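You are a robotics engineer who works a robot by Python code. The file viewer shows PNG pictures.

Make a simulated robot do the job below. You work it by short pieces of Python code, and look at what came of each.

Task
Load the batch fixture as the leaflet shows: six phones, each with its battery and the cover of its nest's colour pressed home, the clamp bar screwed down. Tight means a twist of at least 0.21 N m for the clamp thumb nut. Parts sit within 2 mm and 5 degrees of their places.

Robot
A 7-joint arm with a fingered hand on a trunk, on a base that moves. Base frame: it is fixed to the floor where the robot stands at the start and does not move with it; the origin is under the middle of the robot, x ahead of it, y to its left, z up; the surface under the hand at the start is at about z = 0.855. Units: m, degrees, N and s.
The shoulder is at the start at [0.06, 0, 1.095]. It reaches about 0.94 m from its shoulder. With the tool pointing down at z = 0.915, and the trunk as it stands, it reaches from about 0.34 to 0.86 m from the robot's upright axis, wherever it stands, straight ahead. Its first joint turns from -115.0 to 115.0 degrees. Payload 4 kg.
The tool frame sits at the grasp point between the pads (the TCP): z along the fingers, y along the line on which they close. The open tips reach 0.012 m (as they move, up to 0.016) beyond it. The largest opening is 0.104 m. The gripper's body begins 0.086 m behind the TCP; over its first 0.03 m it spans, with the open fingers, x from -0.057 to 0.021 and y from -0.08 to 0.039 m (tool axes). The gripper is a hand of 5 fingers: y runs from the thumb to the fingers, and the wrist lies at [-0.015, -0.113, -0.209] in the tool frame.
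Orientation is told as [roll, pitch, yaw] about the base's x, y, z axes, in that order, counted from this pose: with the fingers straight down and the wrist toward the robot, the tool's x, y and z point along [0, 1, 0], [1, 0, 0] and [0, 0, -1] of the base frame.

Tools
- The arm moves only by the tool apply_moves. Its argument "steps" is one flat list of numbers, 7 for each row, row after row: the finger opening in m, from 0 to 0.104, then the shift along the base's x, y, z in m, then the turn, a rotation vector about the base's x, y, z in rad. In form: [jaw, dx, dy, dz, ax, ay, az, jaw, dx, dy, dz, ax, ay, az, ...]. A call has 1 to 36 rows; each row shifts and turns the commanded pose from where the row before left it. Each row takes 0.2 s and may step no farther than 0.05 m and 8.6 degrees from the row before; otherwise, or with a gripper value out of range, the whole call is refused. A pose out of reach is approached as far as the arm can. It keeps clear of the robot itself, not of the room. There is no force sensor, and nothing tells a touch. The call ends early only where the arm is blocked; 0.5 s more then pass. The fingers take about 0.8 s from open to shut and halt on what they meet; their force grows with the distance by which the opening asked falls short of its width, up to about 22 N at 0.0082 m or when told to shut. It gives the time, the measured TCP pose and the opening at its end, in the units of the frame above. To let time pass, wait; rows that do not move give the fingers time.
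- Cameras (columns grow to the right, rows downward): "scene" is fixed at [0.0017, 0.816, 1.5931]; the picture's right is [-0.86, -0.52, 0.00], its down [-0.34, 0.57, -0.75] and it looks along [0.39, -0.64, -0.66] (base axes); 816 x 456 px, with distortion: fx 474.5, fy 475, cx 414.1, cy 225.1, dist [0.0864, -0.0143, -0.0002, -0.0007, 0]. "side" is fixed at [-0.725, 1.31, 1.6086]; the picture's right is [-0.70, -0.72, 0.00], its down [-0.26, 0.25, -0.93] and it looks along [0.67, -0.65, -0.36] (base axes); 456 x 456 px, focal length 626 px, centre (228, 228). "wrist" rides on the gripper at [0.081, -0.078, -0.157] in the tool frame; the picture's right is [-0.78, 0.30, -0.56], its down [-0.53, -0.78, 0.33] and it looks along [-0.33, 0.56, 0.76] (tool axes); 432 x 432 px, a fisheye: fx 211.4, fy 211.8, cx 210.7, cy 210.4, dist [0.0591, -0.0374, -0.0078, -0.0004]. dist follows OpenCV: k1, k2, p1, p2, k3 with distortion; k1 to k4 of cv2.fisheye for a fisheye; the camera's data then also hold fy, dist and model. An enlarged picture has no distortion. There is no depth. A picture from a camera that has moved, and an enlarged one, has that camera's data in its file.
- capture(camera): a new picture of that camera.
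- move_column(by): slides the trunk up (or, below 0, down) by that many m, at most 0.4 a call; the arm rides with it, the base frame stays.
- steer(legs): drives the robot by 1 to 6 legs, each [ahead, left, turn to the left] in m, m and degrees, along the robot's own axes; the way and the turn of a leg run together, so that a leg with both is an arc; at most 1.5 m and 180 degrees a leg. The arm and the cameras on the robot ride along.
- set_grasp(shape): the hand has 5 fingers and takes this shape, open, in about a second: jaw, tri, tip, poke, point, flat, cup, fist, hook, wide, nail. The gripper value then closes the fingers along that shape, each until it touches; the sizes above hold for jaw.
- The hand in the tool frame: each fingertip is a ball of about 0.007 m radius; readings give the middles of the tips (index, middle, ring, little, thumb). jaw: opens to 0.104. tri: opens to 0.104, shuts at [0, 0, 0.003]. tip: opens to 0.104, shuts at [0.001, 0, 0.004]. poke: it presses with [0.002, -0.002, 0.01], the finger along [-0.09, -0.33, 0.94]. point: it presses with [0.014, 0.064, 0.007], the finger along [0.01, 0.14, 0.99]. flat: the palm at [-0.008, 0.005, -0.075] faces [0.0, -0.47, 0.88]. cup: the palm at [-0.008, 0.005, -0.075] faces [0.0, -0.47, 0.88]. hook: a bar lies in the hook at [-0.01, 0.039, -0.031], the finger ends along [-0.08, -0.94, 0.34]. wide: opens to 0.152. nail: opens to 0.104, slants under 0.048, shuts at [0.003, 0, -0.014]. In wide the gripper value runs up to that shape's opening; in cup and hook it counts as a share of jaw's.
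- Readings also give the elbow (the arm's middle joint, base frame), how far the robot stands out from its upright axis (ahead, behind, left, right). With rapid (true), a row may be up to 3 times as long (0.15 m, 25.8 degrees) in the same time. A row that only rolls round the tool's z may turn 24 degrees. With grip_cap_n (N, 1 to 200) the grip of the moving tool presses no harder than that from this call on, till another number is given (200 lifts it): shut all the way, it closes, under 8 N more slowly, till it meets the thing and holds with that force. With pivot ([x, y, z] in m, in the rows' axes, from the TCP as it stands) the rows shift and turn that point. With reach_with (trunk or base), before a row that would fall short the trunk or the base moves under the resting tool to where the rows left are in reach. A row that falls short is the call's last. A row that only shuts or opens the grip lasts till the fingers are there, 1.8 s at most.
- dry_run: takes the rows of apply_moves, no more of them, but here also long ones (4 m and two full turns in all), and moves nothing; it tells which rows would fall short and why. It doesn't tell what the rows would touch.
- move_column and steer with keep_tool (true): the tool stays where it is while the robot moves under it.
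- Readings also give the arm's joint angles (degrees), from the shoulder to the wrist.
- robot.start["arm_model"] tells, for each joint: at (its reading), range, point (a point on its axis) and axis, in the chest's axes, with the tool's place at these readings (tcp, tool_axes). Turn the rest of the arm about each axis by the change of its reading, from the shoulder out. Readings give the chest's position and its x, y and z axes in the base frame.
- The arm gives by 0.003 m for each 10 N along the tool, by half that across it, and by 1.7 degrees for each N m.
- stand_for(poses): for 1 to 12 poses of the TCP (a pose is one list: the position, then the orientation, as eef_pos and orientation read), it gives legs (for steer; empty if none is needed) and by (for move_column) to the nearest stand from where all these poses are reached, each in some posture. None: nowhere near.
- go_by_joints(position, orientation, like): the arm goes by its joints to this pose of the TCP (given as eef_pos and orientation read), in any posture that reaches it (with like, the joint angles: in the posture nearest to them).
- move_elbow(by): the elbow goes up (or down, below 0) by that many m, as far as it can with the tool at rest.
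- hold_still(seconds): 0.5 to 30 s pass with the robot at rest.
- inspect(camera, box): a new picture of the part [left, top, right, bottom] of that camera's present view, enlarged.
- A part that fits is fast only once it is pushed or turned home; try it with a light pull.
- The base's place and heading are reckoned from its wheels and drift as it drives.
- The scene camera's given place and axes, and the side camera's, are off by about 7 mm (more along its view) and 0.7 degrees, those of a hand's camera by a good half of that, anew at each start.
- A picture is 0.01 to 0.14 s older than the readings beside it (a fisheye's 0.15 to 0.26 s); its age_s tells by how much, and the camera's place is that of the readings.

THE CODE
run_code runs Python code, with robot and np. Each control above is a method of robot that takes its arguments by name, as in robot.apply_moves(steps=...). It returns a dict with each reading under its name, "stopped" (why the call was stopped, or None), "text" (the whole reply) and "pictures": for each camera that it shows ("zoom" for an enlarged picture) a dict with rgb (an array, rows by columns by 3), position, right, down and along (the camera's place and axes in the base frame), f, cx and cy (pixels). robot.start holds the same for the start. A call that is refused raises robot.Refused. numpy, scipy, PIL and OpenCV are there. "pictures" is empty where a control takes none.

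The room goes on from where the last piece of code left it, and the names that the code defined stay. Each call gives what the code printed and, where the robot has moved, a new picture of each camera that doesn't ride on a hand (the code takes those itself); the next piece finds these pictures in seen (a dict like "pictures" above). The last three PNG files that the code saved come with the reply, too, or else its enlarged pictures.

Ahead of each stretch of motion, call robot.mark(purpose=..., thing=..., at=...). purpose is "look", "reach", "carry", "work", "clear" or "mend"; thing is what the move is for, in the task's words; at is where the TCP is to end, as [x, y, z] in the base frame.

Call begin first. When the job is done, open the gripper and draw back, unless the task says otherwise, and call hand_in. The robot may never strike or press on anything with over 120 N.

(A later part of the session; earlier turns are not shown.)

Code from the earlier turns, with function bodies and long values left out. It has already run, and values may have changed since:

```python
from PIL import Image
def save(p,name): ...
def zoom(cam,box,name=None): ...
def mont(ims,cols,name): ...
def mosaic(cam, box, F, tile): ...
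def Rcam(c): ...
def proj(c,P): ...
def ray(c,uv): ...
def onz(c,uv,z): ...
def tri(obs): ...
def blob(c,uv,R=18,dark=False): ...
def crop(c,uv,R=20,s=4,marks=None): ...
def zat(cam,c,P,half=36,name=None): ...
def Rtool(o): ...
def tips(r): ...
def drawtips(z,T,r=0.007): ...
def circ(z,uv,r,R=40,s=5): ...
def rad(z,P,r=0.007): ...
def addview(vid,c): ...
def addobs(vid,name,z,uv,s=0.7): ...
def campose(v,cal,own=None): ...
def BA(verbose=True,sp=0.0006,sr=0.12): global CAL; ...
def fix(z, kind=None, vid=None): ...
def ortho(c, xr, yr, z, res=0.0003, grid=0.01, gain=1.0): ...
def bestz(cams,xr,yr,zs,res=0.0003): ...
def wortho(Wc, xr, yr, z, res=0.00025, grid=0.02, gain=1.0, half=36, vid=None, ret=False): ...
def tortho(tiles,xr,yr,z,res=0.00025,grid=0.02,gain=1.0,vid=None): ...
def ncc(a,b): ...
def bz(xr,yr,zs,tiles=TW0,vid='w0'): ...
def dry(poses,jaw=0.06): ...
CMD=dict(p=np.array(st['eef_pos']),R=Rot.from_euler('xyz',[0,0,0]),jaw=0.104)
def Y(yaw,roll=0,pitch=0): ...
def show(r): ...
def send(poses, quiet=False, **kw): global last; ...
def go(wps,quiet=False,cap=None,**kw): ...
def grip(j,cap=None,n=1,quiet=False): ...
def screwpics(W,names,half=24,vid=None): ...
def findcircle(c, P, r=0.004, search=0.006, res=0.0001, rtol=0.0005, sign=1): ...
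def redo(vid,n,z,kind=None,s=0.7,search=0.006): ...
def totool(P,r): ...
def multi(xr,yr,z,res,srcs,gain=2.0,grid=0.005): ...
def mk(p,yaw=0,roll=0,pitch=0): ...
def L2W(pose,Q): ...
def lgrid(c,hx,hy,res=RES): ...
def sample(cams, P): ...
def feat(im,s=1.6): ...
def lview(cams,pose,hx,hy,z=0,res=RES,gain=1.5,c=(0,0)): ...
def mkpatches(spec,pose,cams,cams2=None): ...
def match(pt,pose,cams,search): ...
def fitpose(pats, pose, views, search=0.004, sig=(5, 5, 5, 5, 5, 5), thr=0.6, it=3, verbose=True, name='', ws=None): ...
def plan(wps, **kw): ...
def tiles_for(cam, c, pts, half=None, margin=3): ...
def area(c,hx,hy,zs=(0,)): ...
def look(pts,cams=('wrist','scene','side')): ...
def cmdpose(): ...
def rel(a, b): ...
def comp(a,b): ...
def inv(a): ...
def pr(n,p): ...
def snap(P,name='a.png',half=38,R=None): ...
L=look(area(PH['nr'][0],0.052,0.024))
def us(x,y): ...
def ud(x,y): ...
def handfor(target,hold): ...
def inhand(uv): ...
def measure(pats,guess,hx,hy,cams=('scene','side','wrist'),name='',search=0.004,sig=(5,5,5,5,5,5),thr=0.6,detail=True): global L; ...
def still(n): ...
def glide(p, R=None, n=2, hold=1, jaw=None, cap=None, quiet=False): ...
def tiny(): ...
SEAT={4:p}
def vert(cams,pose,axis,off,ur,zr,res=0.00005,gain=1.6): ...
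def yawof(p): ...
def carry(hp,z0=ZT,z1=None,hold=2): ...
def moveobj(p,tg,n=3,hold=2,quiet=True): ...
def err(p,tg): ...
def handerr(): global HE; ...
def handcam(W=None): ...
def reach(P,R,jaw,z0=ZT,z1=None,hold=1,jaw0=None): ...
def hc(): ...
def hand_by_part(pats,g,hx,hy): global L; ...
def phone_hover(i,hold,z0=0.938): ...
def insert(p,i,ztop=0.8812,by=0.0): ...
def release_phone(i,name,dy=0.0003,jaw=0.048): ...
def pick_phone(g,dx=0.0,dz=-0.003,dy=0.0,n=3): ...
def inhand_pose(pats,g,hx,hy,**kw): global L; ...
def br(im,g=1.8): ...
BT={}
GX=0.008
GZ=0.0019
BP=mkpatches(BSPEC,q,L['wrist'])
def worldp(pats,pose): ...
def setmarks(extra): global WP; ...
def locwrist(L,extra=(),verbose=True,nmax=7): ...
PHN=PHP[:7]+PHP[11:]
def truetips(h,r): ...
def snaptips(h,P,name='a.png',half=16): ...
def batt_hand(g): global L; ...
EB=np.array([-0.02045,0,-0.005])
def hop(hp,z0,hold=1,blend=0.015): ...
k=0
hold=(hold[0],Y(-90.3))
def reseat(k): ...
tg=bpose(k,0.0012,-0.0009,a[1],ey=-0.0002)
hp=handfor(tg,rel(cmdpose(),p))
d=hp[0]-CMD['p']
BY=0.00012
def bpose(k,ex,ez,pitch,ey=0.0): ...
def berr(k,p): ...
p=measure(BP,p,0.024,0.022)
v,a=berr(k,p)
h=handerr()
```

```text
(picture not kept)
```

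```python
c0=CMD['p']+[0,0.0005,0]
r=send([(c0,CMD['R'],0.0),(c0,CMD['R'],0.0),(c0,CMD['R'],0.045)],quiet=True)
def bseat(k,z=0.0): return (L2W(SEAT[k],[0.0126,BY,z]),SEAT[k][1])
def bcheck(k,cams=('scene','side','wrist'),z=0.001):
    p=measure(BP,bseat(k,z),0.024,0.022,cams=cams,search=0.005,sig=(5,5,5,8,8,5)); e=rel(bseat(k),p); pr('   battery %d in bay'%k,e); return p
p=bcheck(0); snap(CMD['p'],'a.png',16)
Image.fromarray(lview(L['wloc'],SEAT[k],0.03,0.03,res=0.0001,c=(0.012,0))).save('b.png')
```

```text
wrist cam off [ 0.17 -1.11 -0.38] [ 0.11 -0.02  0.07] marks 34 med/max 1.1 4.2
 all [397.85 246.6  882.73] [0.04 4.32 0.07] n [8, 3, 3] res med/max 0.6 1.4
   battery 0 in bay [-0.13 -0.55  2.33] [0.03 4.32 0.  ]
at 122 s; pictures: scene, side, a.png, b.png
```

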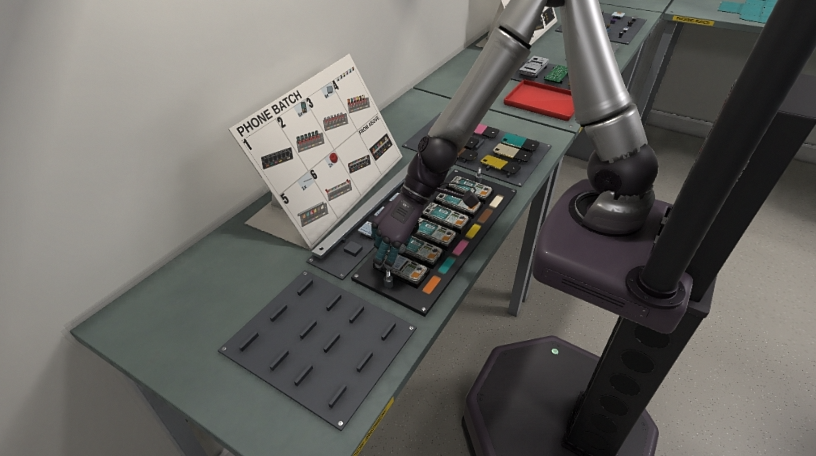

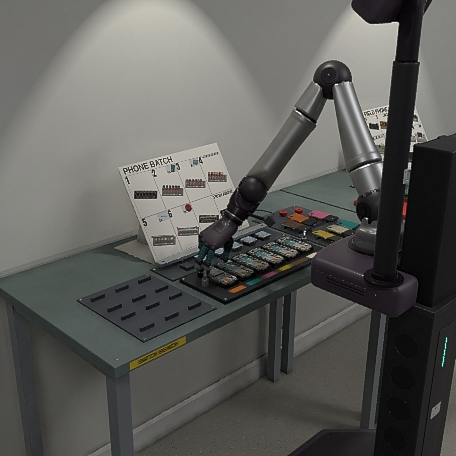

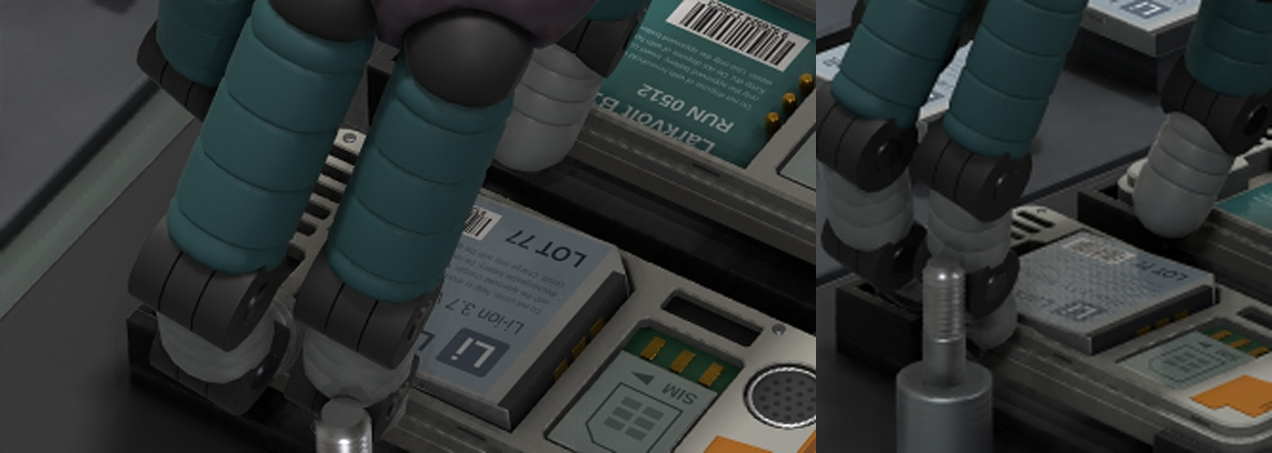

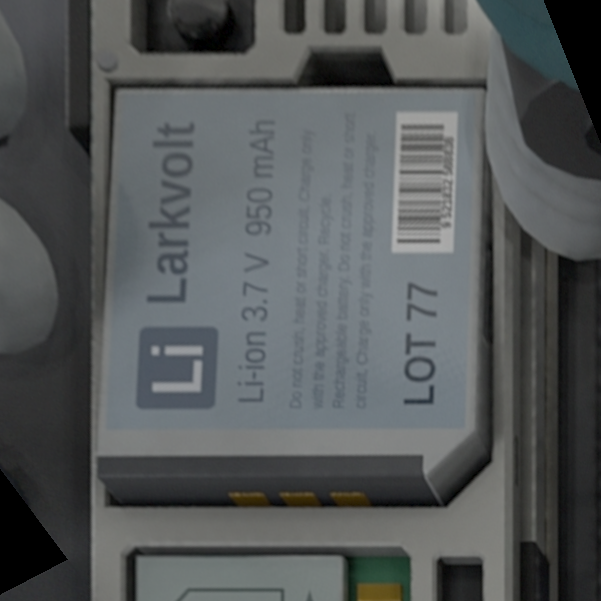

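```python
ORD=['first','second','third','fourth','fifth','sixth']; COL=['orange','teal','pink','yellow','brown','cream']
OFFB=np.array([-0.0016,-0.0016,0.0015])
def pick_batt(k):
    g=BT[k]; P=L2W(g,[GX,0,GZ])
    robot.mark(purpose="reach",thing=ORD[k]+" battery",at=P.tolist())
    c=P-OFFB
    ps=plan([([CMD['p'][0],CMD['p'][1],0.908],None,None,0.015),([c[0],c[1],0.900],Y(90+yawof(g)),None),(c,None,None,0.012)],blend=0.014)
    send(ps+[ps[-1]],quiet=True)
    for it in range(3):
        h=batt_hand(g); e=P-h[0]
        if -0.0008<e[2]<0.0008 and abs(e[0])<0.0015 and abs(e[1])<0.0015: break
        glide(CMD['p']+e*[0.7,0.7,0.5 if it==0 else 0.7],n=1,hold=1,quiet=True)
    else: print('not settled'); return None
    r=grip(0.0,cap=9,quiet=True)
    return inhand_pose(BP,g,0.022,0.02,sig=(3,3,0.7,2,2,3))
def hover_batt(k,hold):
    robot.mark(purpose="carry",thing=ORD[k]+" battery to the phone in the "+COL[k]+" nest",at=[0.405,SEAT[k][0][1],0.892])
    hold=(np.array([0.0004,hold[0][1]+0.0003,-0.0017]),Y(-89.9)*Y(0,0,-1.5))
    tg=bpose(k,0.0013,0.0035,-13.5); hp=handfor(tg,hold); hp=(hp[0]-[-0.0015,-0.0016,0.0022],hp[1])
    hop(hp,0.902)
    setmarks([(PHN,SEAT[j]) for j in range(6)]+[(BP,BT[j]) for j in range(k+1,6)])
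    p=measure(BP,tg,0.024,0.022); reseat(k); berr(k,p); h=handerr(); pr('true hold',rel(h,p)); return p
def dip_batt(k,p,ex=0.0009,ez=-0.0012,ey=-0.0001):
    v,a=berr(k,p); tg=bpose(k,ex,ez,a[1],ey=ey); hp=handfor(tg,rel(cmdpose(),p)); d=hp[0]-CMD['p']
    send([(CMD['p']+[d[0],d[1],d[2]*s],hp[1],0.0) for s in (0.2,0.6,0.9,1,1)],quiet=True)
    p=measure(BP,tg,0.024,0.022); v,a=berr(k,p); handerr(); return p,v,a
hold=pick_batt(1)
if hold is not None:
    p=hover_batt(1,hold)
tiny()
```

```text
hand-cmd [-2.29 -2.2   2.08] would hold [ 0.64  7.32 -2.45]
in hand [512.38 184.24 871.91] [-0.39 -0.49 -0.24] n [8] res med/max 0.1 0.2
true hold [ 0.33  7.04 -1.26] [ -0.42  -0.21 -90.56]
  wrist cam off [ 0.7  -2.37  3.22] [ 0.35 -0.01  0.12] marks 32 med/max 0.7 3.0
 all [397.97 182.9  893.28] [  0.03 -12.43  -0.13] n [8, 0, 0] res med/max 0.1 0.1
phone [384.33 182.84 880.39] [ 0.    0.01 -0.03] n [0, 7, 5] res med/max 0.3 0.9
   near edge: from wall 3.09, y -0.02, z 3.60; roll,pitch,yaw [  0.02 -12.44  -0.1 ]
   hand-cmd [-0.01 -1.29  2.04] [ 0.18 -0.13  0.29]
true hold [ 0.09  6.91 -1.88] [ -0.23  -0.32 -90.26]
at 128 s; pictures: scene, side, t.png
```

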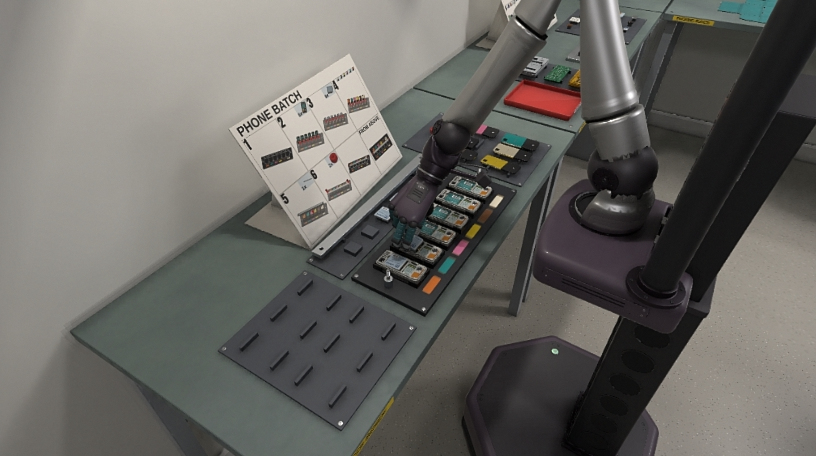

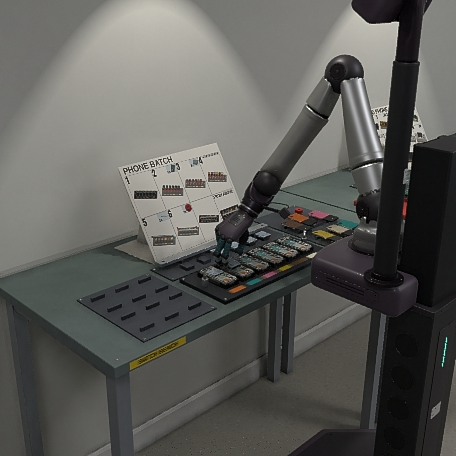

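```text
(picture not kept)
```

```python
Image.fromarray(np.hstack([lview(L[c],p,0.028,0.025,res=0.00012) for c in ('wloc','scene','side')]+[lview(L['wloc'],SEAT[1],0.028,0.025,res=0.00012,c=(0.0,0))])).save('a.png')
def measure(pats,guess,hx,hy,cams=('scene','side','wrist'),name='',search=0.004,sig=(5,5,5,5,5,5),thr=0.6,also=None):
    global L
    pts=area(guess[0],hx,hy)
    if also is not None: pts=np.vstack([pts,also])
    L=look(pts,cams); V=[];ws=[]
    if 'wrist' in L: L['wloc']=locwrist(L); V.append(L['wloc']); ws.append(0.0001)
    if 'scene' in L: V.append(L['scene']); ws.append(0.0001)
    if 'side' in L: V.append(L['side']); ws.append(0.0003)
    return fitpose(pats,guess,V,name=name+' all',ws=ws,search=search,sig=sig,thr=thr)
def near(k): return area(L2W(SEAT[k],[-0.028,0,0]),0.02,0.018)
p=measure(BP,p,0.024,0.022,also=near(1)); reseat(1); berr(1,p); h=handerr(); pr('true hold',rel(h,p))
```

```text
wrist cam off [ 0.77 -2.13  3.34] [0.24 0.03 0.14] marks 34 med/max 0.3 2.4
 all [397.74 182.79 893.48] [ -0.26 -12.37  -0.1 ] n [8, 0, 0] res med/max 0.1 0.2
phone [384.36 182.87 880.38] [0.01 0.01 0.11] n [7, 7, 5] res med/max 0.3 1.0
   near edge: from wall 2.83, y -0.18, z 3.84; roll,pitch,yaw [ -0.27 -12.38  -0.21]
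   hand-cmd [-0.05 -1.26  1.97] [ 0.07 -0.09  0.31]
true hold [-0.04  7.03 -1.57] [ -0.41  -0.29 -90.27]
at 128 s; pictures: a.png
```

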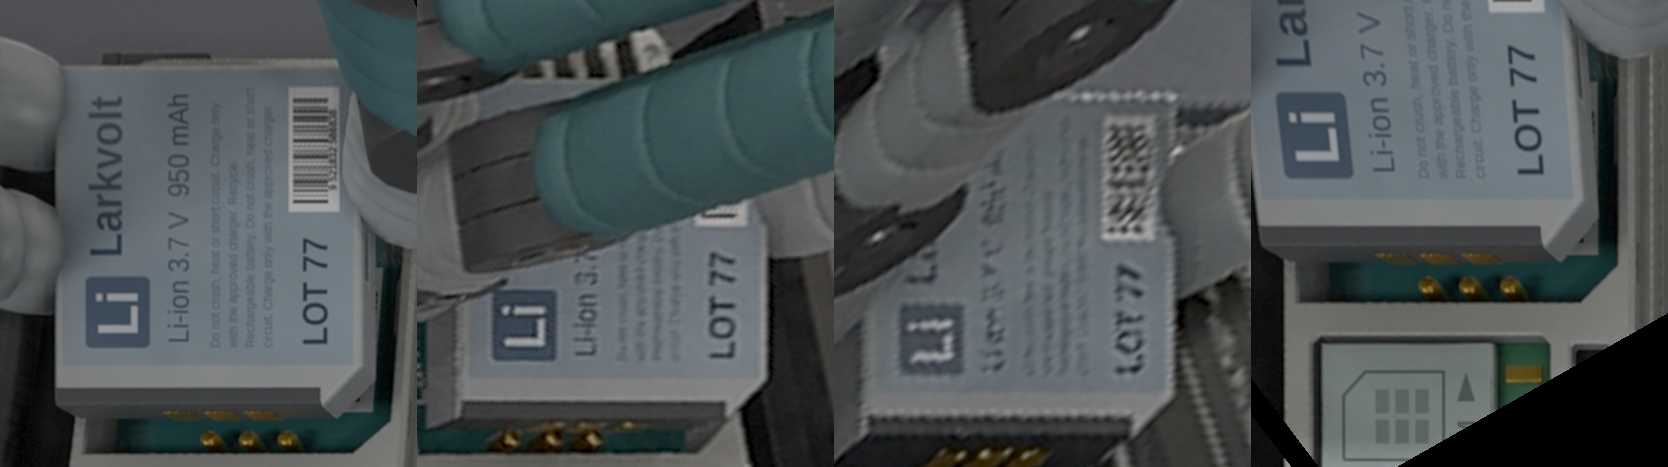

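```python
last=robot.hold_still(seconds=0.5)
p=measure(BP,p,0.024,0.022,also=near(1)); reseat(1); berr(1,p); h=handerr(); pr('true hold',rel(h,p)); tiny()
```

```text
wrist cam off [-0.25 -1.78  0.74] [ 0.12 -0.1   0.12] marks 32 med/max 0.35 2.4
 all [397.08 183.12 890.85] [ -0.07 -12.5   -0.43] n [8, 3, 5] res med/max 0.2 0.4
phone [384.38 182.87 880.38] [0.01 0.01 0.12] n [7, 7, 5] res med/max 0.3 0.8
   near edge: from wall 2.17, y 0.28, z 1.16; roll,pitch,yaw [ -0.08 -12.51  -0.55]
   hand-cmd [-0.81 -1.   -0.42] [-0.03 -0.21  0.33]
true hold [ 0.04  7.   -1.82] [ -0.2   -0.3  -90.63]
at 129 s; pictures: scene, side, t.png
```

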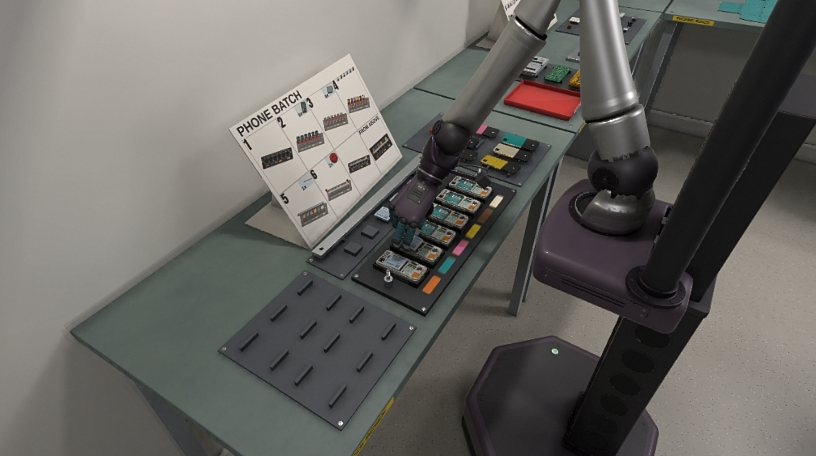

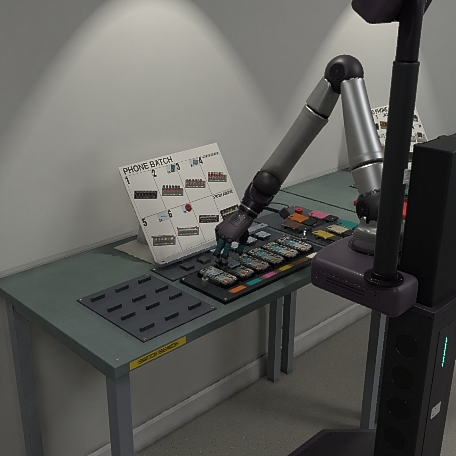

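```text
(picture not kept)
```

```python
def bmeasure(k,tg):
    p=measure(BP,tg,0.024,0.022,also=near(k)); reseat(k); v,a=berr(k,p); h=handerr(); return p,v,a,h
def dip_batt(k,p,ex=0.0006,ez=-0.0012,ey=0.0):
    v,a=berr(k,p); tg=bpose(k,ex,ez,a[1],ey=ey); hp=handfor(tg,rel(cmdpose(),p)); d=hp[0]-CMD['p']
    send([(CMD['p']+[d[0]+dx,d[1],d[2]*s],hp[1],0.0) for s,dx in ((0.1,0.0005),(0.5,0.0005),(0.9,0.0004),(1,0),(1,0),(1,0),(1,0))],quiet=True)
    return bmeasure(k,tg)
def good(v,a): return v[0]<1.0 and abs(v[1])<0.5 and abs(v[1]+0.7*a[2])<0.55 and v[2]<-0.4
def drop_batt(k):
    robot.mark(purpose="clear",thing=ORD[k]+" battery",at=[0.405,SEAT[k][0][1],0.908])
    send([(CMD['p'],CMD['R'],0.045)],quiet=True); return bcheck(k,z=0.0023)
p,v,a,h=dip_batt(1,p)
if good(v,a): p=drop_batt(1)
tiny()
```

```text
near edge: from wall 2.17, y 0.28, z 1.16; roll,pitch,yaw [ -0.08 -12.51  -0.55]
  wrist cam off [-1.14 -0.98 -1.08] [ 0.09 -0.03  0.09] marks 32 med/max 0.3 2.1
 all [395.29 183.2  889.15] [ -0.21 -11.89   0.34] n [8, 3, 5] res med/max 0.7 4.4
phone [384.39 182.99 880.4 ] [ 0.01 -0.02  0.28] n [8, 7, 5] res med/max 0.5 2.3
   near edge: from wall 0.26, y -0.01, z -0.35; roll,pitch,yaw [ -0.22 -11.87   0.06]
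   hand-cmd [-0.94 -0.73  0.03] [-0.15 -0.09  0.29]
at 130 s; pictures: scene, side, t.png
```

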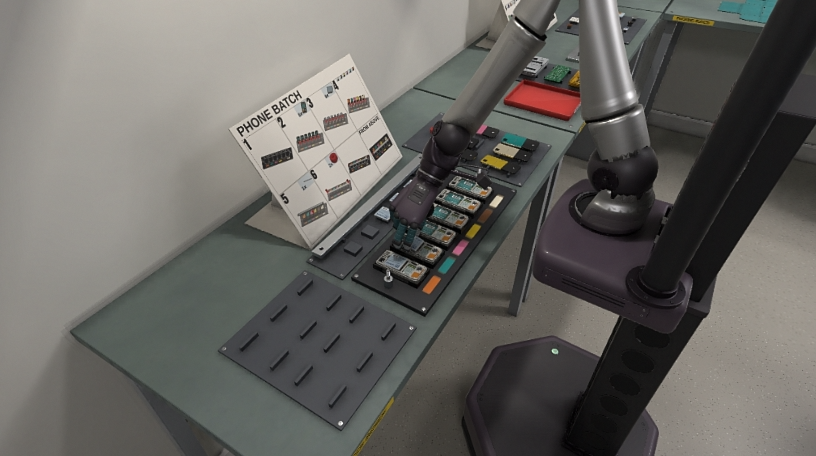

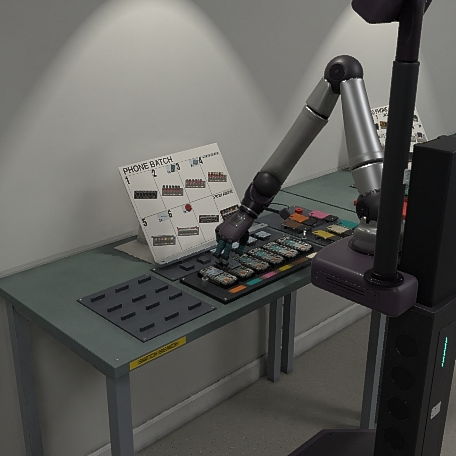

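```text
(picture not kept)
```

```python
glide(CMD['p']+[0.0004,0,-0.0002],n=1,hold=1,quiet=True)
p=drop_batt(1); tiny()
```

```text
wrist cam off [-0.89 -1.3  -0.82] [ 0.18 -0.03  0.05] marks 35 med/max 0.7 3.9
 all [397.26 182.62 882.68] [ 0.15  4.46 -0.77] n [8, 3, 5] res med/max 0.6 0.9
   battery 1 in bay [ 0.27 -0.56  2.28] [ 0.14  4.47 -1.05]
at 132 s; pictures: scene, side, t.png
```

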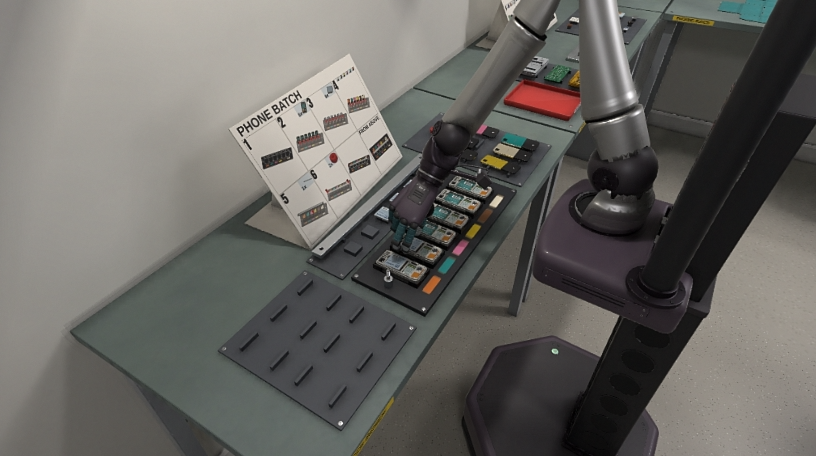

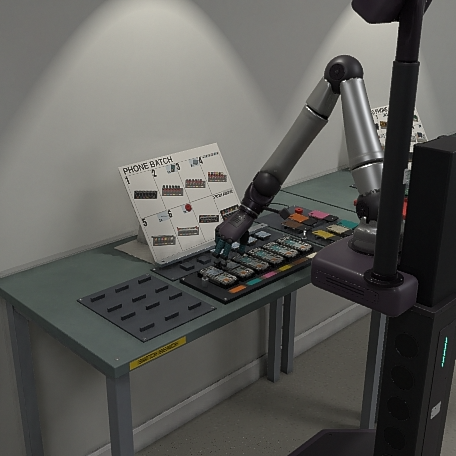

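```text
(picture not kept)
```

```python
OFFB=np.array([-0.0016,-0.0016,0.0003]); OFFN=np.array([-0.0009,-0.0011,-0.0002])
def pick_batt(k):
    g=BT[k]; P=L2W(g,[GX,0,GZ])
    robot.mark(purpose="reach",thing=ORD[k]+" battery",at=P.tolist())
    c=P-OFFB
    ps=plan([([CMD['p'][0],CMD['p'][1],0.908],None,None,0.015),([c[0],c[1],0.900],Y(90+yawof(g)),None),(c,None,None,0.012)],blend=0.014)
    send(ps+[ps[-1]]*3,quiet=True)
    for it in range(3):
        h=batt_hand(g); e=P-h[0]
        if -0.0008<e[2]<0.0009 and abs(e[0])<0.0018 and abs(e[1])<0.0018: break
        glide(CMD['p']+e*0.8,n=1,hold=3,quiet=True)
    else: print('not settled'); return None
    r=grip(0.0,cap=9,quiet=True)
    return inhand_pose(BP,g,0.022,0.02,sig=(3,3,0.7,2,2,3))
def hover_batt(k,hold):
    robot.mark(purpose="carry",thing=ORD[k]+" battery to the phone in the "+COL[k]+" nest",at=[0.405,SEAT[k][0][1],0.892])
    hold=(np.array([0.0002,hold[0][1]+0.0002,-0.0018]),Y(-90.2)*Y(0,0,-1.0))
    tg=bpose(k,0.0013,0.002,-14); hp=handfor(tg,hold); hp=(hp[0]-OFFN,hp[1])
    hop(hp,0.902,hold=3)
    setmarks([(PHN,SEAT[j]) for j in range(6)]+[(BP,BT[j]) for j in range(k+1,6)])
    p,v,a,h=bmeasure(k,tg); pr('true hold',rel(h,p)); return p
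def good(v,a): return 0.1<v[0]<1.1 and -0.65<v[1]<0.45 and -0.7<v[1]+0.7*a[2]<0.5 and v[2]<-0.3
def do_batt(k):
    hold=pick_batt(k)
    if hold is None: return
    p=hover_batt(k,hold)
    p,v,a,h=dip_batt(k,p,ex=0.0007,ey=-0.0001)
    if good(v,a): p=drop_batt(k)
    else: print('NOT released')
    return p
p=do_batt(2); tiny()
```

```text
hand-cmd [-0.71 -1.58 -1.22] would hold [ 0.04  8.89 -0.31]
   hand-cmd [-1.03 -1.2  -0.2 ] would hold [-0.34  7.88 -2.55]
in hand [512.37 119.24 871.91] [ 0.47 -0.62  1.6 ] n [8] res med/max 0.1 0.2
true hold [-1.6   7.72 -2.79] [  0.44  -0.17 -88.74]
  wrist cam off [-0.66 -1.01 -0.85] [ 0.06 -0.11  0.13] marks 43 med/max 0.7 3.8
 all [396.06 118.29 891.99] [  0.86 -13.99   2.13] n [8, 3, 5] res med/max 0.6 1.4
phone [385.12 119.14 880.32] [0.01 0.01 0.29] n [7, 7, 5] res med/max 0.6 1.2
   near edge: from wall 0.66, y -1.54, z 1.88; roll,pitch,yaw [  0.85 -13.99   1.84]
   hand-cmd [-2.09 -0.39  0.85] [ 0.1  -0.16  0.21]
true hold [-1.42  7.62 -3.15] [  1.15  -0.84 -88.47]
   near edge: from wall 0.66, y -1.54, z 1.88; roll,pitch,yaw [  0.85 -13.99   1.84]
  wrist cam off [-0.7  -1.68  0.01] [ 0.12 -0.12  0.09] marks 44 med/max 0.6 3.8
 all [396.13 119.18 889.34] [  0.77 -14.14  -0.12] n [8, 3, 5] res med/max 0.2 0.8
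phone [385.13 119.16 880.31] [0.02 0.01 0.34] n [7, 7, 5] res med/max 0.5 1.2
   near edge: from wall 0.75, y 0.05, z -0.82; roll,pitch,yaw [  0.75 -14.15  -0.46]
   hand-cmd [-1.97 -0.36  1.66] [ 0.05 -0.58  0.26]
  wrist cam off [-0.56 -1.57  0.25] [ 0.06 -0.07  0.11] marks 35 med/max 0.5 3.8
 all [397.87 119.23 882.57] [0.05 4.57 0.59] n [8, 3, 6] res med/max 0.3 0.6
   battery 2 in bay [ 0.14 -0.13  2.26] [0.03 4.56 0.25]
at 142 s; pictures: scene, side, t.png
```

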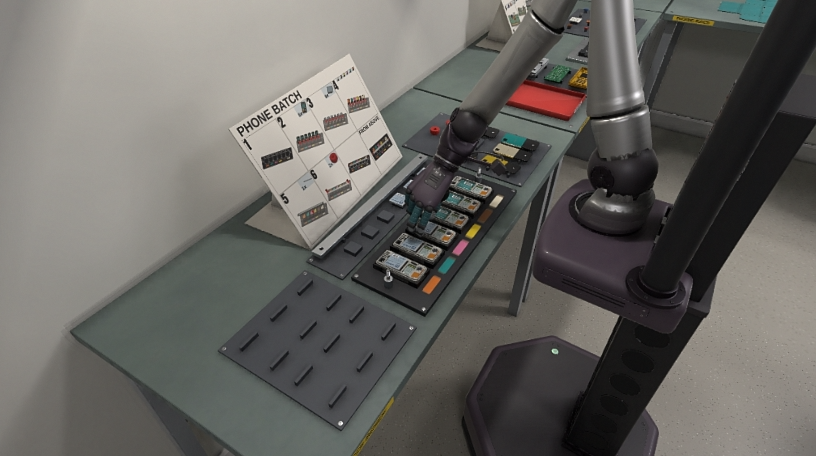

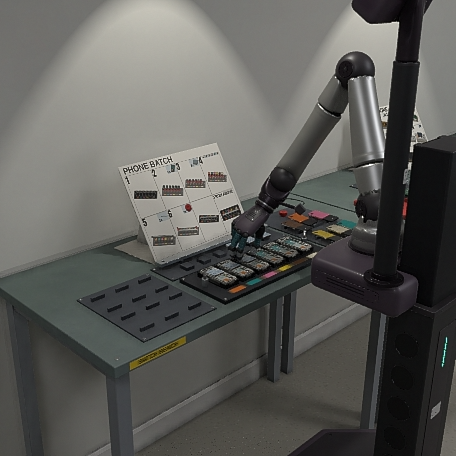

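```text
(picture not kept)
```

```python
GZ=0.0014; OFFB=np.array([-0.0010,-0.0014,-0.0005]); OFFN=np.array([-0.0015,-0.0007,0.0003])
p=do_batt(3); tiny()
```

```text
hand-cmd [-0.58 -0.11  2.16] would hold [-1.27  8.43 -4.03]
   hand-cmd [-0.67 -0.56  1.64] would hold [ 0.21  8.   -1.38]
in hand [511.9   56.47 871.93] [-0.23  0.2   0.32] n [8] res med/max 0.1 0.2
true hold [ 0.55  7.69 -1.33] [ -0.24   0.41 -89.81]
  wrist cam off [-0.47 -0.51 -0.44] [ 0.1  -0.3  -0.05] marks 41 med/max 0.4 2.8
 all [396.27  55.66 895.28] [ -0.15 -13.17   0.88] n [8, 3, 5] res med/max 0.3 0.6
phone [384.89  56.21 880.32] [ 0.01 -0.    0.06] n [7, 6, 6] res med/max 0.5 1.1
   near edge: from wall 0.96, y -0.97, z 5.43; roll,pitch,yaw [ -0.16 -13.17   0.82]
   hand-cmd [-1.61 -1.31  2.61] [ 0.19 -0.27  0.42]
true hold [ 0.28  7.78 -1.  ] [ -0.22   0.1  -89.64]
   near edge: from wall 0.96, y -0.97, z 5.43; roll,pitch,yaw [ -0.16 -13.17   0.82]
  wrist cam off [ 0.04 -0.24 -0.91] [ 0.11 -0.18  0.02] marks 42 med/max 0.5 3.4
 all [396.2   56.27 888.03] [ -0.06 -12.64  -0.25] n [8, 3, 5] res med/max 0.2 0.6
phone [384.87  56.29 880.43] [ 0.01 -0.03  0.25] n [8, 6, 6] res med/max 0.5 2.8
   near edge: from wall 0.82, y -0.03, z -1.75; roll,pitch,yaw [ -0.07 -12.62  -0.5 ]
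   hand-cmd [-1.44 -1.33  1.91] [ 0.06 -0.11  0.2 ]
  wrist cam off [-1.31 -1.35 -0.74] [ 0.06 -0.19  0.  ] marks 40 med/max 0.6 3.7
 all [397.92  55.99 882.55] [0.06 4.74 0.24] n [8, 3, 5] res med/max 0.2 0.4
   battery 3 in bay [ 0.45 -0.48  2.12] [ 0.05  4.77 -0.01]
at 153 s; pictures: scene, side, t.png
```

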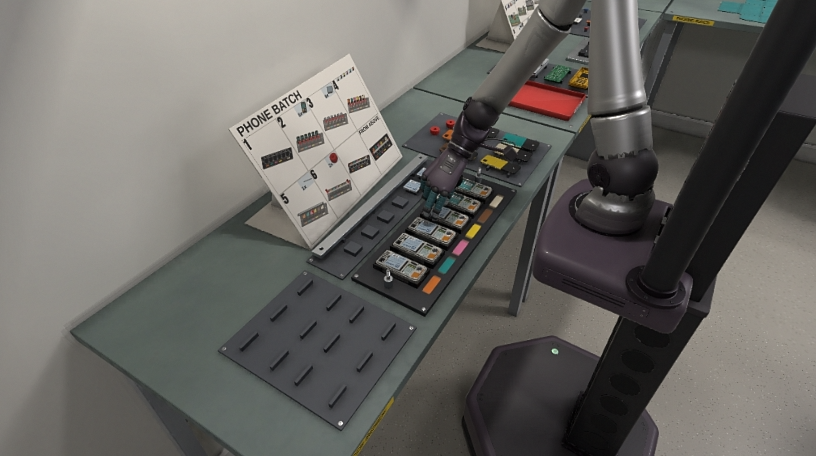

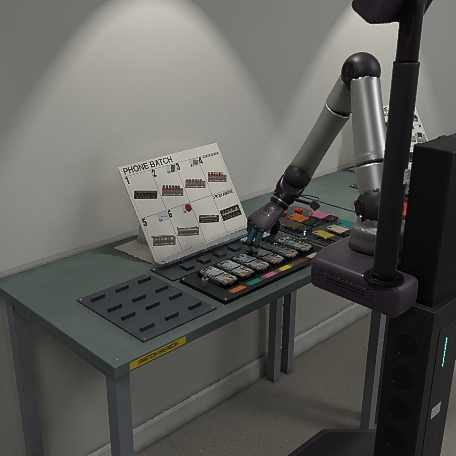

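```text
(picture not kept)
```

```python
OFFB=np.array([-0.0008,-0.0008,0.0008]); OFFN=np.array([-0.0014,-0.0011,0.001])
p=do_batt(4); tiny()
```

```text
hand-cmd [-1.01  0.44 -0.24] would hold [-1.22  7.8  -0.32]
   hand-cmd [-1.05  0.57 -0.99] would hold [-0.37  7.91 -0.41]
   hand-cmd [-0.98  0.4  -0.33] would hold [ 0.12  8.06 -1.84]
in hand [510.89  -8.04 871.02] [-0.49  0.07  0.37] n [8] res med/max 0.1 0.4
true hold [ 0.21  8.11 -1.56] [ -0.28   0.29 -89.71]
  wrist cam off [ 0.14 -0.73 -0.46] [ 0.02 -0.16  0.15] marks 39 med/max 0.5 4.3
 all [396.07  -6.24 891.9 ] [ -0.57 -14.88   0.48] n [8, 3, 5] res med/max 1.4 4.7
phone [384.54  -7.66 880.38] [ 0.01 -0.02  0.11] n [7, 6, 6] res med/max 0.5 1.3
   near edge: from wall 1.41, y 1.11, z 1.44; roll,pitch,yaw [ -0.57 -14.86   0.37]
   hand-cmd [-1.6   0.32  0.77] [-0.06 -0.35  0.28]
true hold [ 0.16  8.15 -1.86] [ -0.45  -1.5  -89.97]
   near edge: from wall 1.41, y 1.11, z 1.44; roll,pitch,yaw [ -0.57 -14.86   0.37]
  wrist cam off [ 0.38 -0.92 -0.21] [ 0.06 -0.07 -0.01] marks 32 med/max 0.8 3.6
 all [395.16  -8.48 888.76] [  0.1  -14.44  -0.13] n [8, 3, 5] res med/max 0.2 0.9
phone [384.5   -7.65 880.38] [ 0.01 -0.04  0.18] n [8, 6, 6] res med/max 0.6 3.0
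   near edge: from wall 0.45, y -0.87, z -1.55; roll,pitch,yaw [  0.09 -14.4   -0.31]
   hand-cmd [-1.96 -0.62  0.28] [ 0.06 -0.4  -0.03]
NOT released
at 163 s; pictures: scene, side, t.png
```

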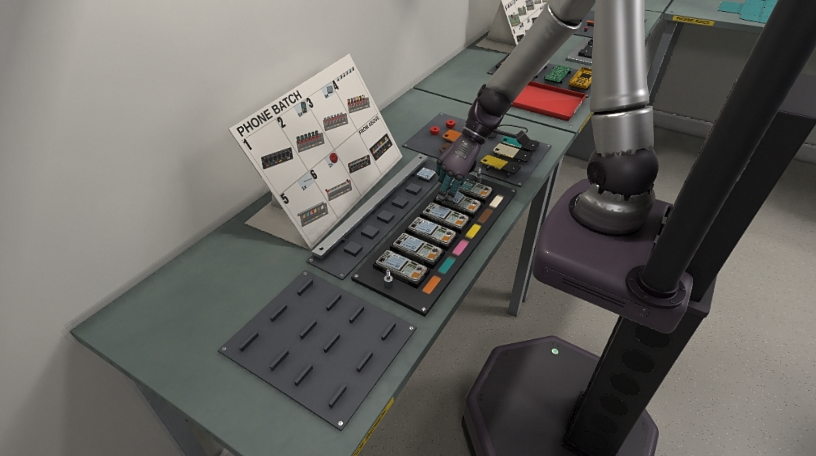

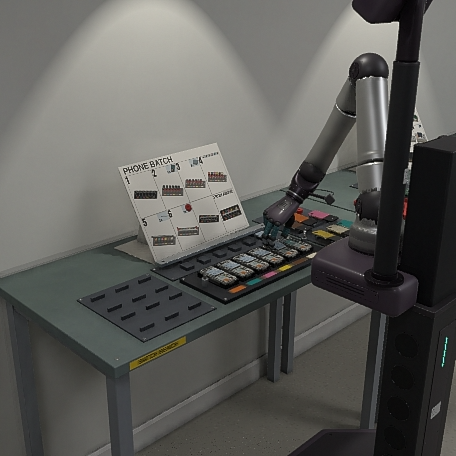

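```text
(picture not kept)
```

```python
glide(CMD['p']+[0.0001,0.0007,0.0001],Y(0.25)*CMD['R'],n=1,hold=2,quiet=True)
p,v,a,h=bmeasure(4,p)
if good(v,a): p=drop_batt(4)
tiny()
```

```text
wrist cam off [-0.57 -0.53 -0.46] [-0.    0.01 -0.03] marks 33 med/max 0.9 4.2
 all [395.68  -7.23 889.16] [  0.03 -14.01   0.5 ] n [8, 3, 5] res med/max 0.2 0.8
phone [384.51  -7.71 880.36] [ 0.01 -0.04  0.09] n [7, 6, 6] res med/max 0.5 1.2
   near edge: from wall 0.89, y 0.22, z -0.99; roll,pitch,yaw [ 1.000e-02 -1.397e+01  4.100e-01]
   hand-cmd [-1.43  0.03  0.51] [ 0.11 -0.35  0.24]
at 164 s; pictures: scene, side, t.png
```

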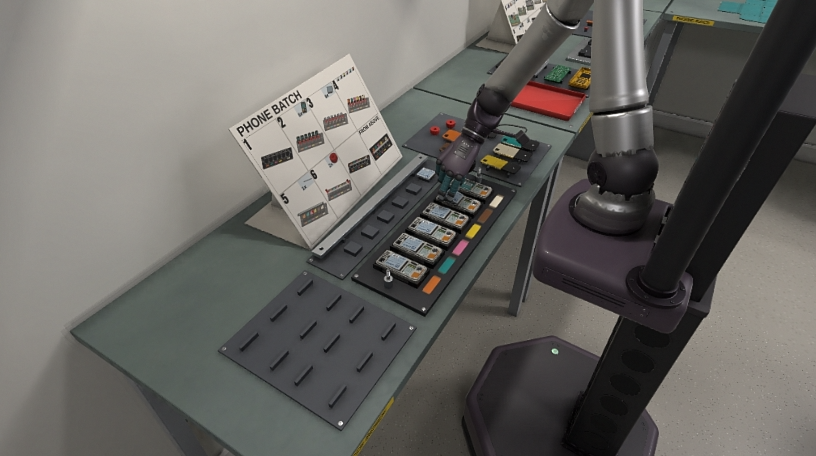

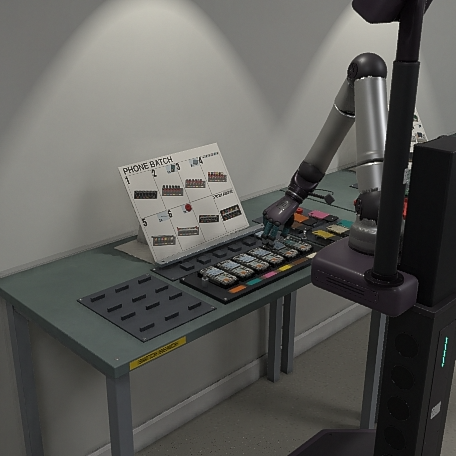

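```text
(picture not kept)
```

```python
p=drop_batt(4)
e=rel(bseat(4),p)
if abs(e[0][2]-0.0023)<0.0005:
    OFFB=np.array([-0.0010,0.0004,0.0]); OFFN=np.array([-0.0015,0.0,0.0008]); GX=0.009
    p=do_batt(5)
tiny()
```

```text
wrist cam off [-0.55 -1.01 -0.8 ] [ 0.07 -0.07  0.  ] marks 34 med/max 0.6 11.9
 all [397.4   -8.02 882.47] [0.05 4.62 0.76] n [8, 3, 4] res med/max 0.1 0.4
   battery 4 in bay [ 0.29 -0.45  2.11] [0.04 4.66 0.67]
   hand-cmd [-1.75 -1.23  0.13] would hold [ 1.66  8.25 -1.48]
in hand [512.05 -73.49 871.87] [0.23 0.58 0.4 ] n [8] res med/max 0.1 0.2
true hold [-0.02  7.95 -1.74] [  0.28   0.89 -89.79]
  wrist cam off [-0.71 -0.04  0.17] [-0.1   0.01 -0.11] marks 33 med/max 0.9 4.2
 all [397.87 -73.62 890.73] [  0.39 -12.45  -0.29] n [8, 3, 5] res med/max 0.3 0.9
phone [384.58 -72.78 880.38] [ 0.01 -0.01  0.01] n [7, 6, 4] res med/max 0.5 1.4
   near edge: from wall 2.75, y -0.83, z 1.06; roll,pitch,yaw [  0.38 -12.44  -0.29]
   hand-cmd [ 0.07 -0.44 -1.16] [-0.02 -0.31 -0.05]
true hold [-0.33  7.88 -1.33] [  0.37   0.88 -90.39]
   near edge: from wall 2.75, y -0.83, z 1.06; roll,pitch,yaw [  0.38 -12.44  -0.29]
  wrist cam off [-0.83  0.09  0.57] [0.04 0.01 0.02] marks 33 med/max 0.9 3.8
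 all [395.61 -72.61 889.6 ] [ -0.65 -13.84   1.55] n [8, 2, 4] res med/max 0.4 1.0
phone [384.52 -72.74 880.38] [ 0.01 -0.01  0.09] n [7, 6, 6] res med/max 0.6 1.5
   near edge: from wall 0.78, y -0.54, z -0.52; roll,pitch,yaw [ -0.66 -13.83   1.47]
   hand-cmd [-0.52 -0.11  0.23] [ 0.05 -0.3   0.11]
  wrist cam off [-0.92  0.34  0.69] [-0.03  0.02 -0.01] marks 26 med/max 0.9 3.9
 all [397.72 -73.1  882.46] [-0.09  4.69  0.09] n [8, 3, 3] res med/max 0.2 0.5
   battery 5 in bay [ 0.6  -0.51  2.08] [-0.1  4.7 -0. ]
at 175 s; pictures: scene, side, t.png
```

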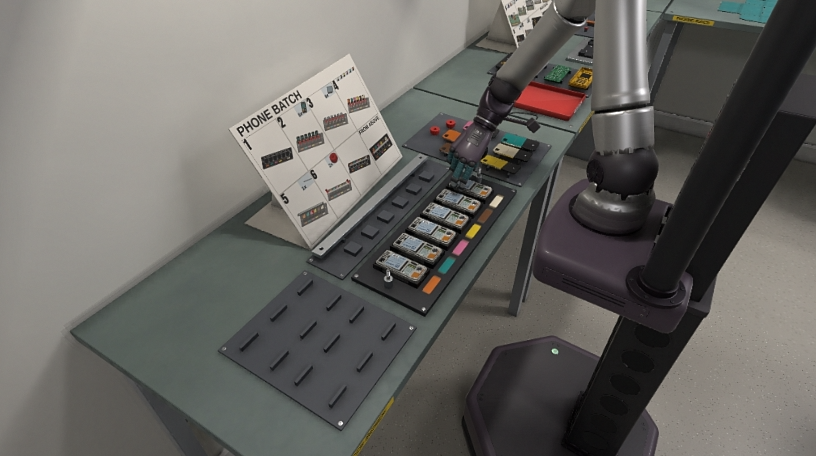

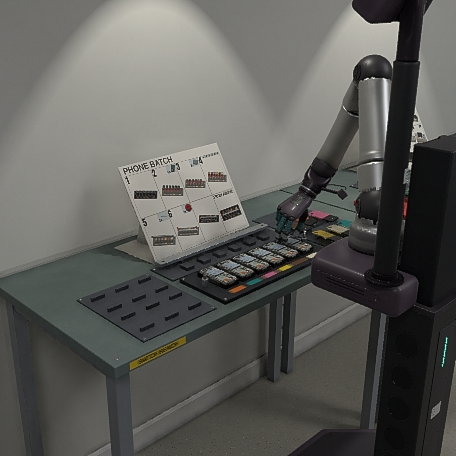

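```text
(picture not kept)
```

```python
robot.mark(purpose="work",thing="press the sixth battery home",at=[0.394,-0.0725,0.888])
r=go([([CMD['p'][0],CMD['p'][1],0.905],None,None,0.015),([0.396,-0.069,0.935],Y(90),None)],blend=0.01,quiet=True)
r=robot.set_grasp(shape="poke"); last=r; print(r['text'])
snap(CMD['p']+[0,0,0.01],'a.png',30)
```

```text
t: 177.8
eef_pos: [0.3938, -0.0689, 0.9353]
orientation: [-0.2, -0.1, 90.2]
gripper_width: 0.0
shape: poke
fingertips: [[0.0021, 0.0048, 0.0034], [-0.0087, -0.0036, -0.0423], [-0.0248, -0.0069, -0.0505], [-0.039, -0.0093, -0.0554], [0.009, 0.0003, -0.0386]]
joint angles: [37.3, 27.7, 11.4, 111.2, 31.2, 63.3, -136.2]
elbow: [0.1883, -0.096, 1.4033]
trunk travel left (down, up): [-0.675, 0.315]
robot x, y, heading: [-0.0018, -0.0027, -0.0]
stands out: [0.464, 0.276, 0.276, 0.276]
chest position: [0.0012, -0.001, 1.0958]
chest axes: [[1.0, 0.0, -0.0011], [0.0, 1.0, 0.0], [0.0011, 0.0, 1.0]]
at 178 s; pictures: scene, side, a.png
```

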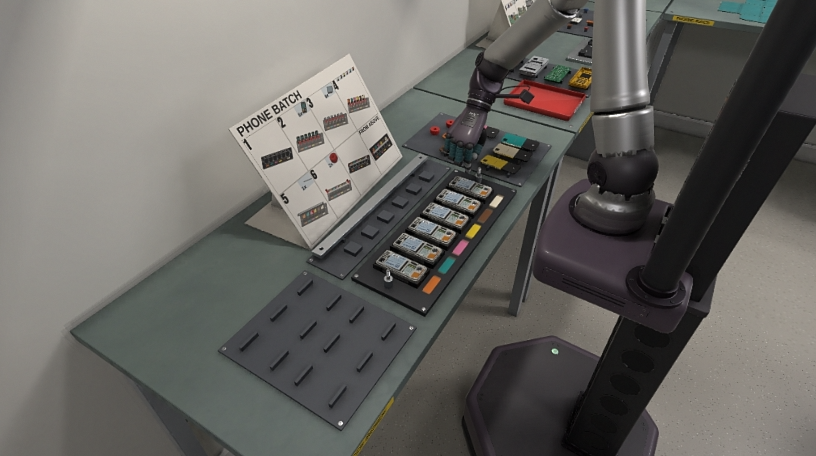

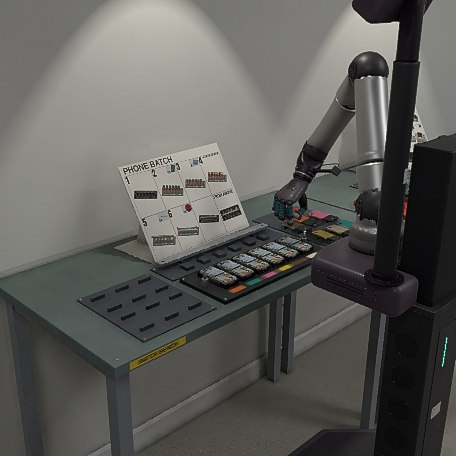

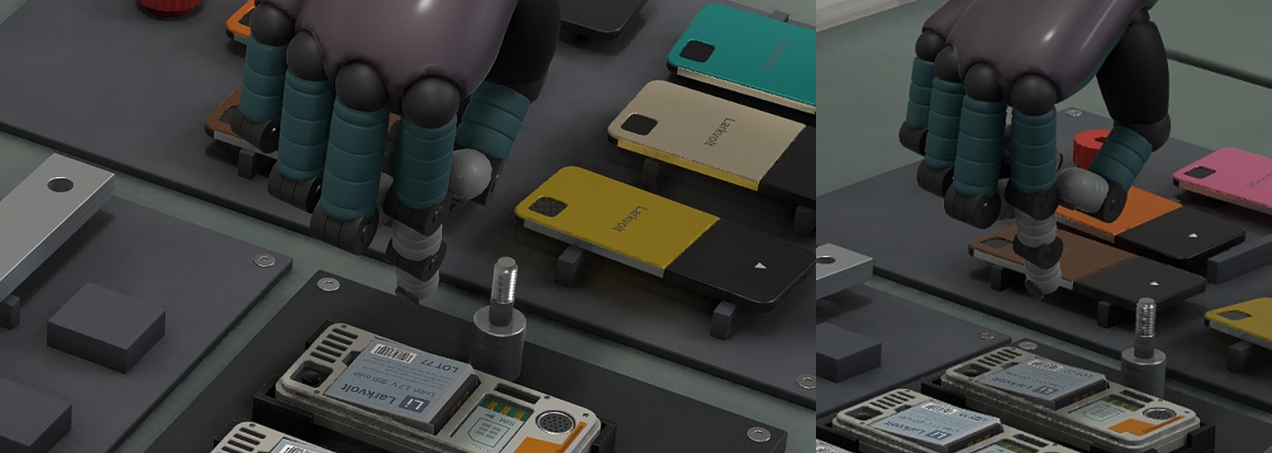

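```python
CMD['jaw']=0.0
def tipxy(P): return np.array([P[0]+0.002+0.0012,P[1]-0.003+0.0005])
k=5; P=L2W(SEAT[k],[0.007,-0.0003,0]); xy=tipxy(P)
ps=plan([([*xy,0.899],None,None,0.02),([*xy,0.8868],None,None,0.005)],blend=0.003)
r=send(ps+[ps[-1]]*2,grip_cap_n=200)
setmarks([(PHN,SEAT[j]) for j in range(6)])
p=bcheck(5,z=0.0005); handerr(); snap(CMD['p'],'a.png',16)
```

```text
t 180.0 pos [0.3936, -0.074, 0.8915] ori [-0.1, -0.4, 90.3] w 0.0 stopped None | cmd [ 0.3947 -0.0755  0.8868] [ 0.  0. 90.] 0.0
  tips [[0.0025, -0.001, 0.0018], [-0.0093, -0.0042, -0.0473], [-0.0248, -0.0065, -0.0563], [-0.0371, -0.0082, -0.0625], [0.0065, -0.0032, -0.0404]] q [36.5, 34.0, 9.7, 111.3, 32.4, 58.3, -140.7] chest [-0.0003, -0.0003, 1.0952]
  wrist cam off [ 0.69 -0.24 -0.13] [-0.01 -0.19  0.02] marks 33 med/max 0.6 3.8
 all [397.09 -72.9  880.91] [-0.04 -0.25  0.11] n [2, 5, 4] res med/max 0.3 0.5
   battery 5 in bay [-0.04 -0.3   0.53] [-0.05 -0.24  0.02]
   hand-cmd [-1.41  1.91  4.49] [ 0.29 -0.46  0.16]
at 180 s; pictures: scene, side, a.png
```

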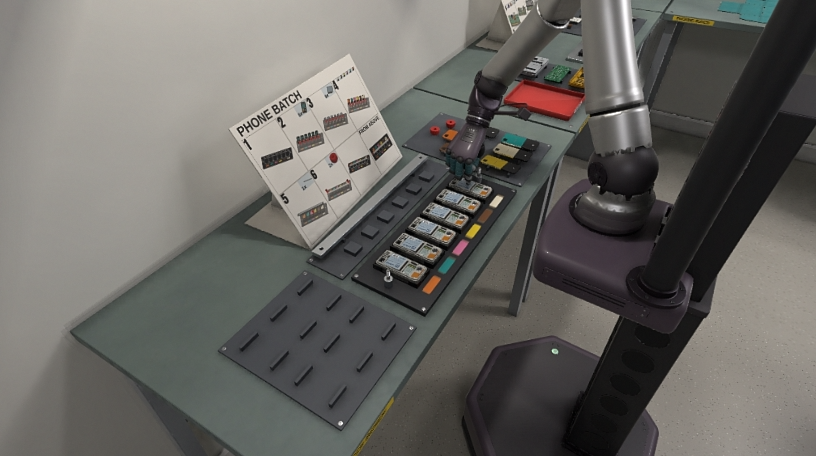

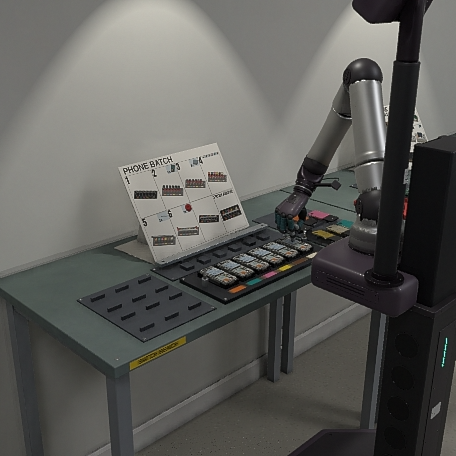

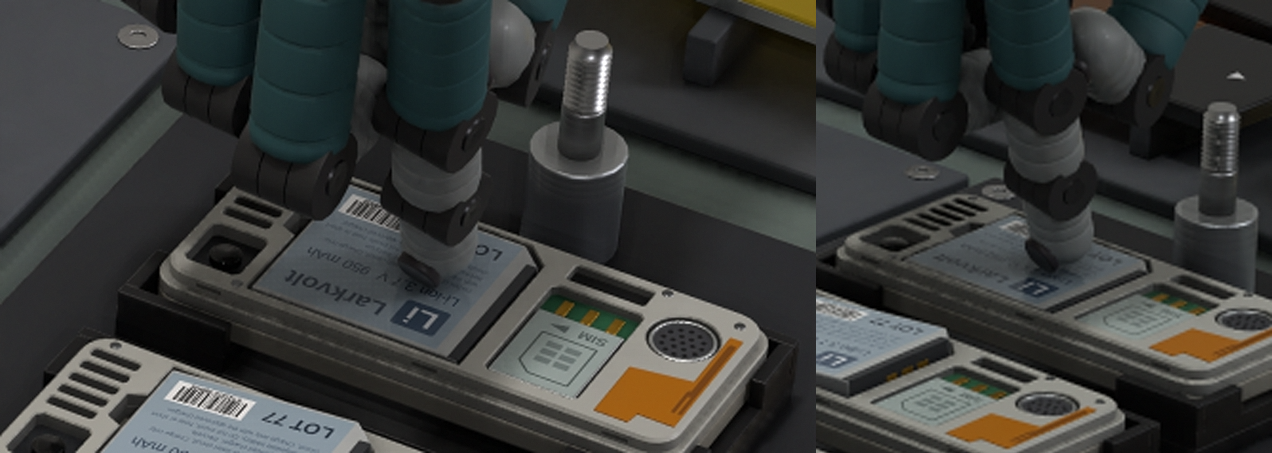

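```python
def tipxy(P): return np.array([P[0]+0.002+0.0012,P[1]+0.001])
k=4; P=L2W(SEAT[k],[0.007,-0.0003,0]); xy=tipxy(P)
robot.mark(purpose="work",thing="press the fifth battery home",at=[*xy,0.887])
ps=plan([([CMD['p'][0],CMD['p'][1],0.906],None,None,0.012),([*xy,0.906],None,None,0.03),([*xy,0.900],None,None,0.008)],blend=0.008)
r=send(ps+[ps[-1]],quiet=True)
p=bcheck(5,cams=('scene','side'),z=0.0005); snap(L2W(SEAT[5],[0.01,0.02,0]),'a.png',16)
```

```text
all [397.19 -73.08 880.83] [-0.14 -0.    0.05] n [5, 8] res med/max 0.2 0.4
   battery 5 in bay [ 0.07 -0.49  0.45] [-0.16  0.01 -0.04]
at 182 s; pictures: scene, side, a.png
```

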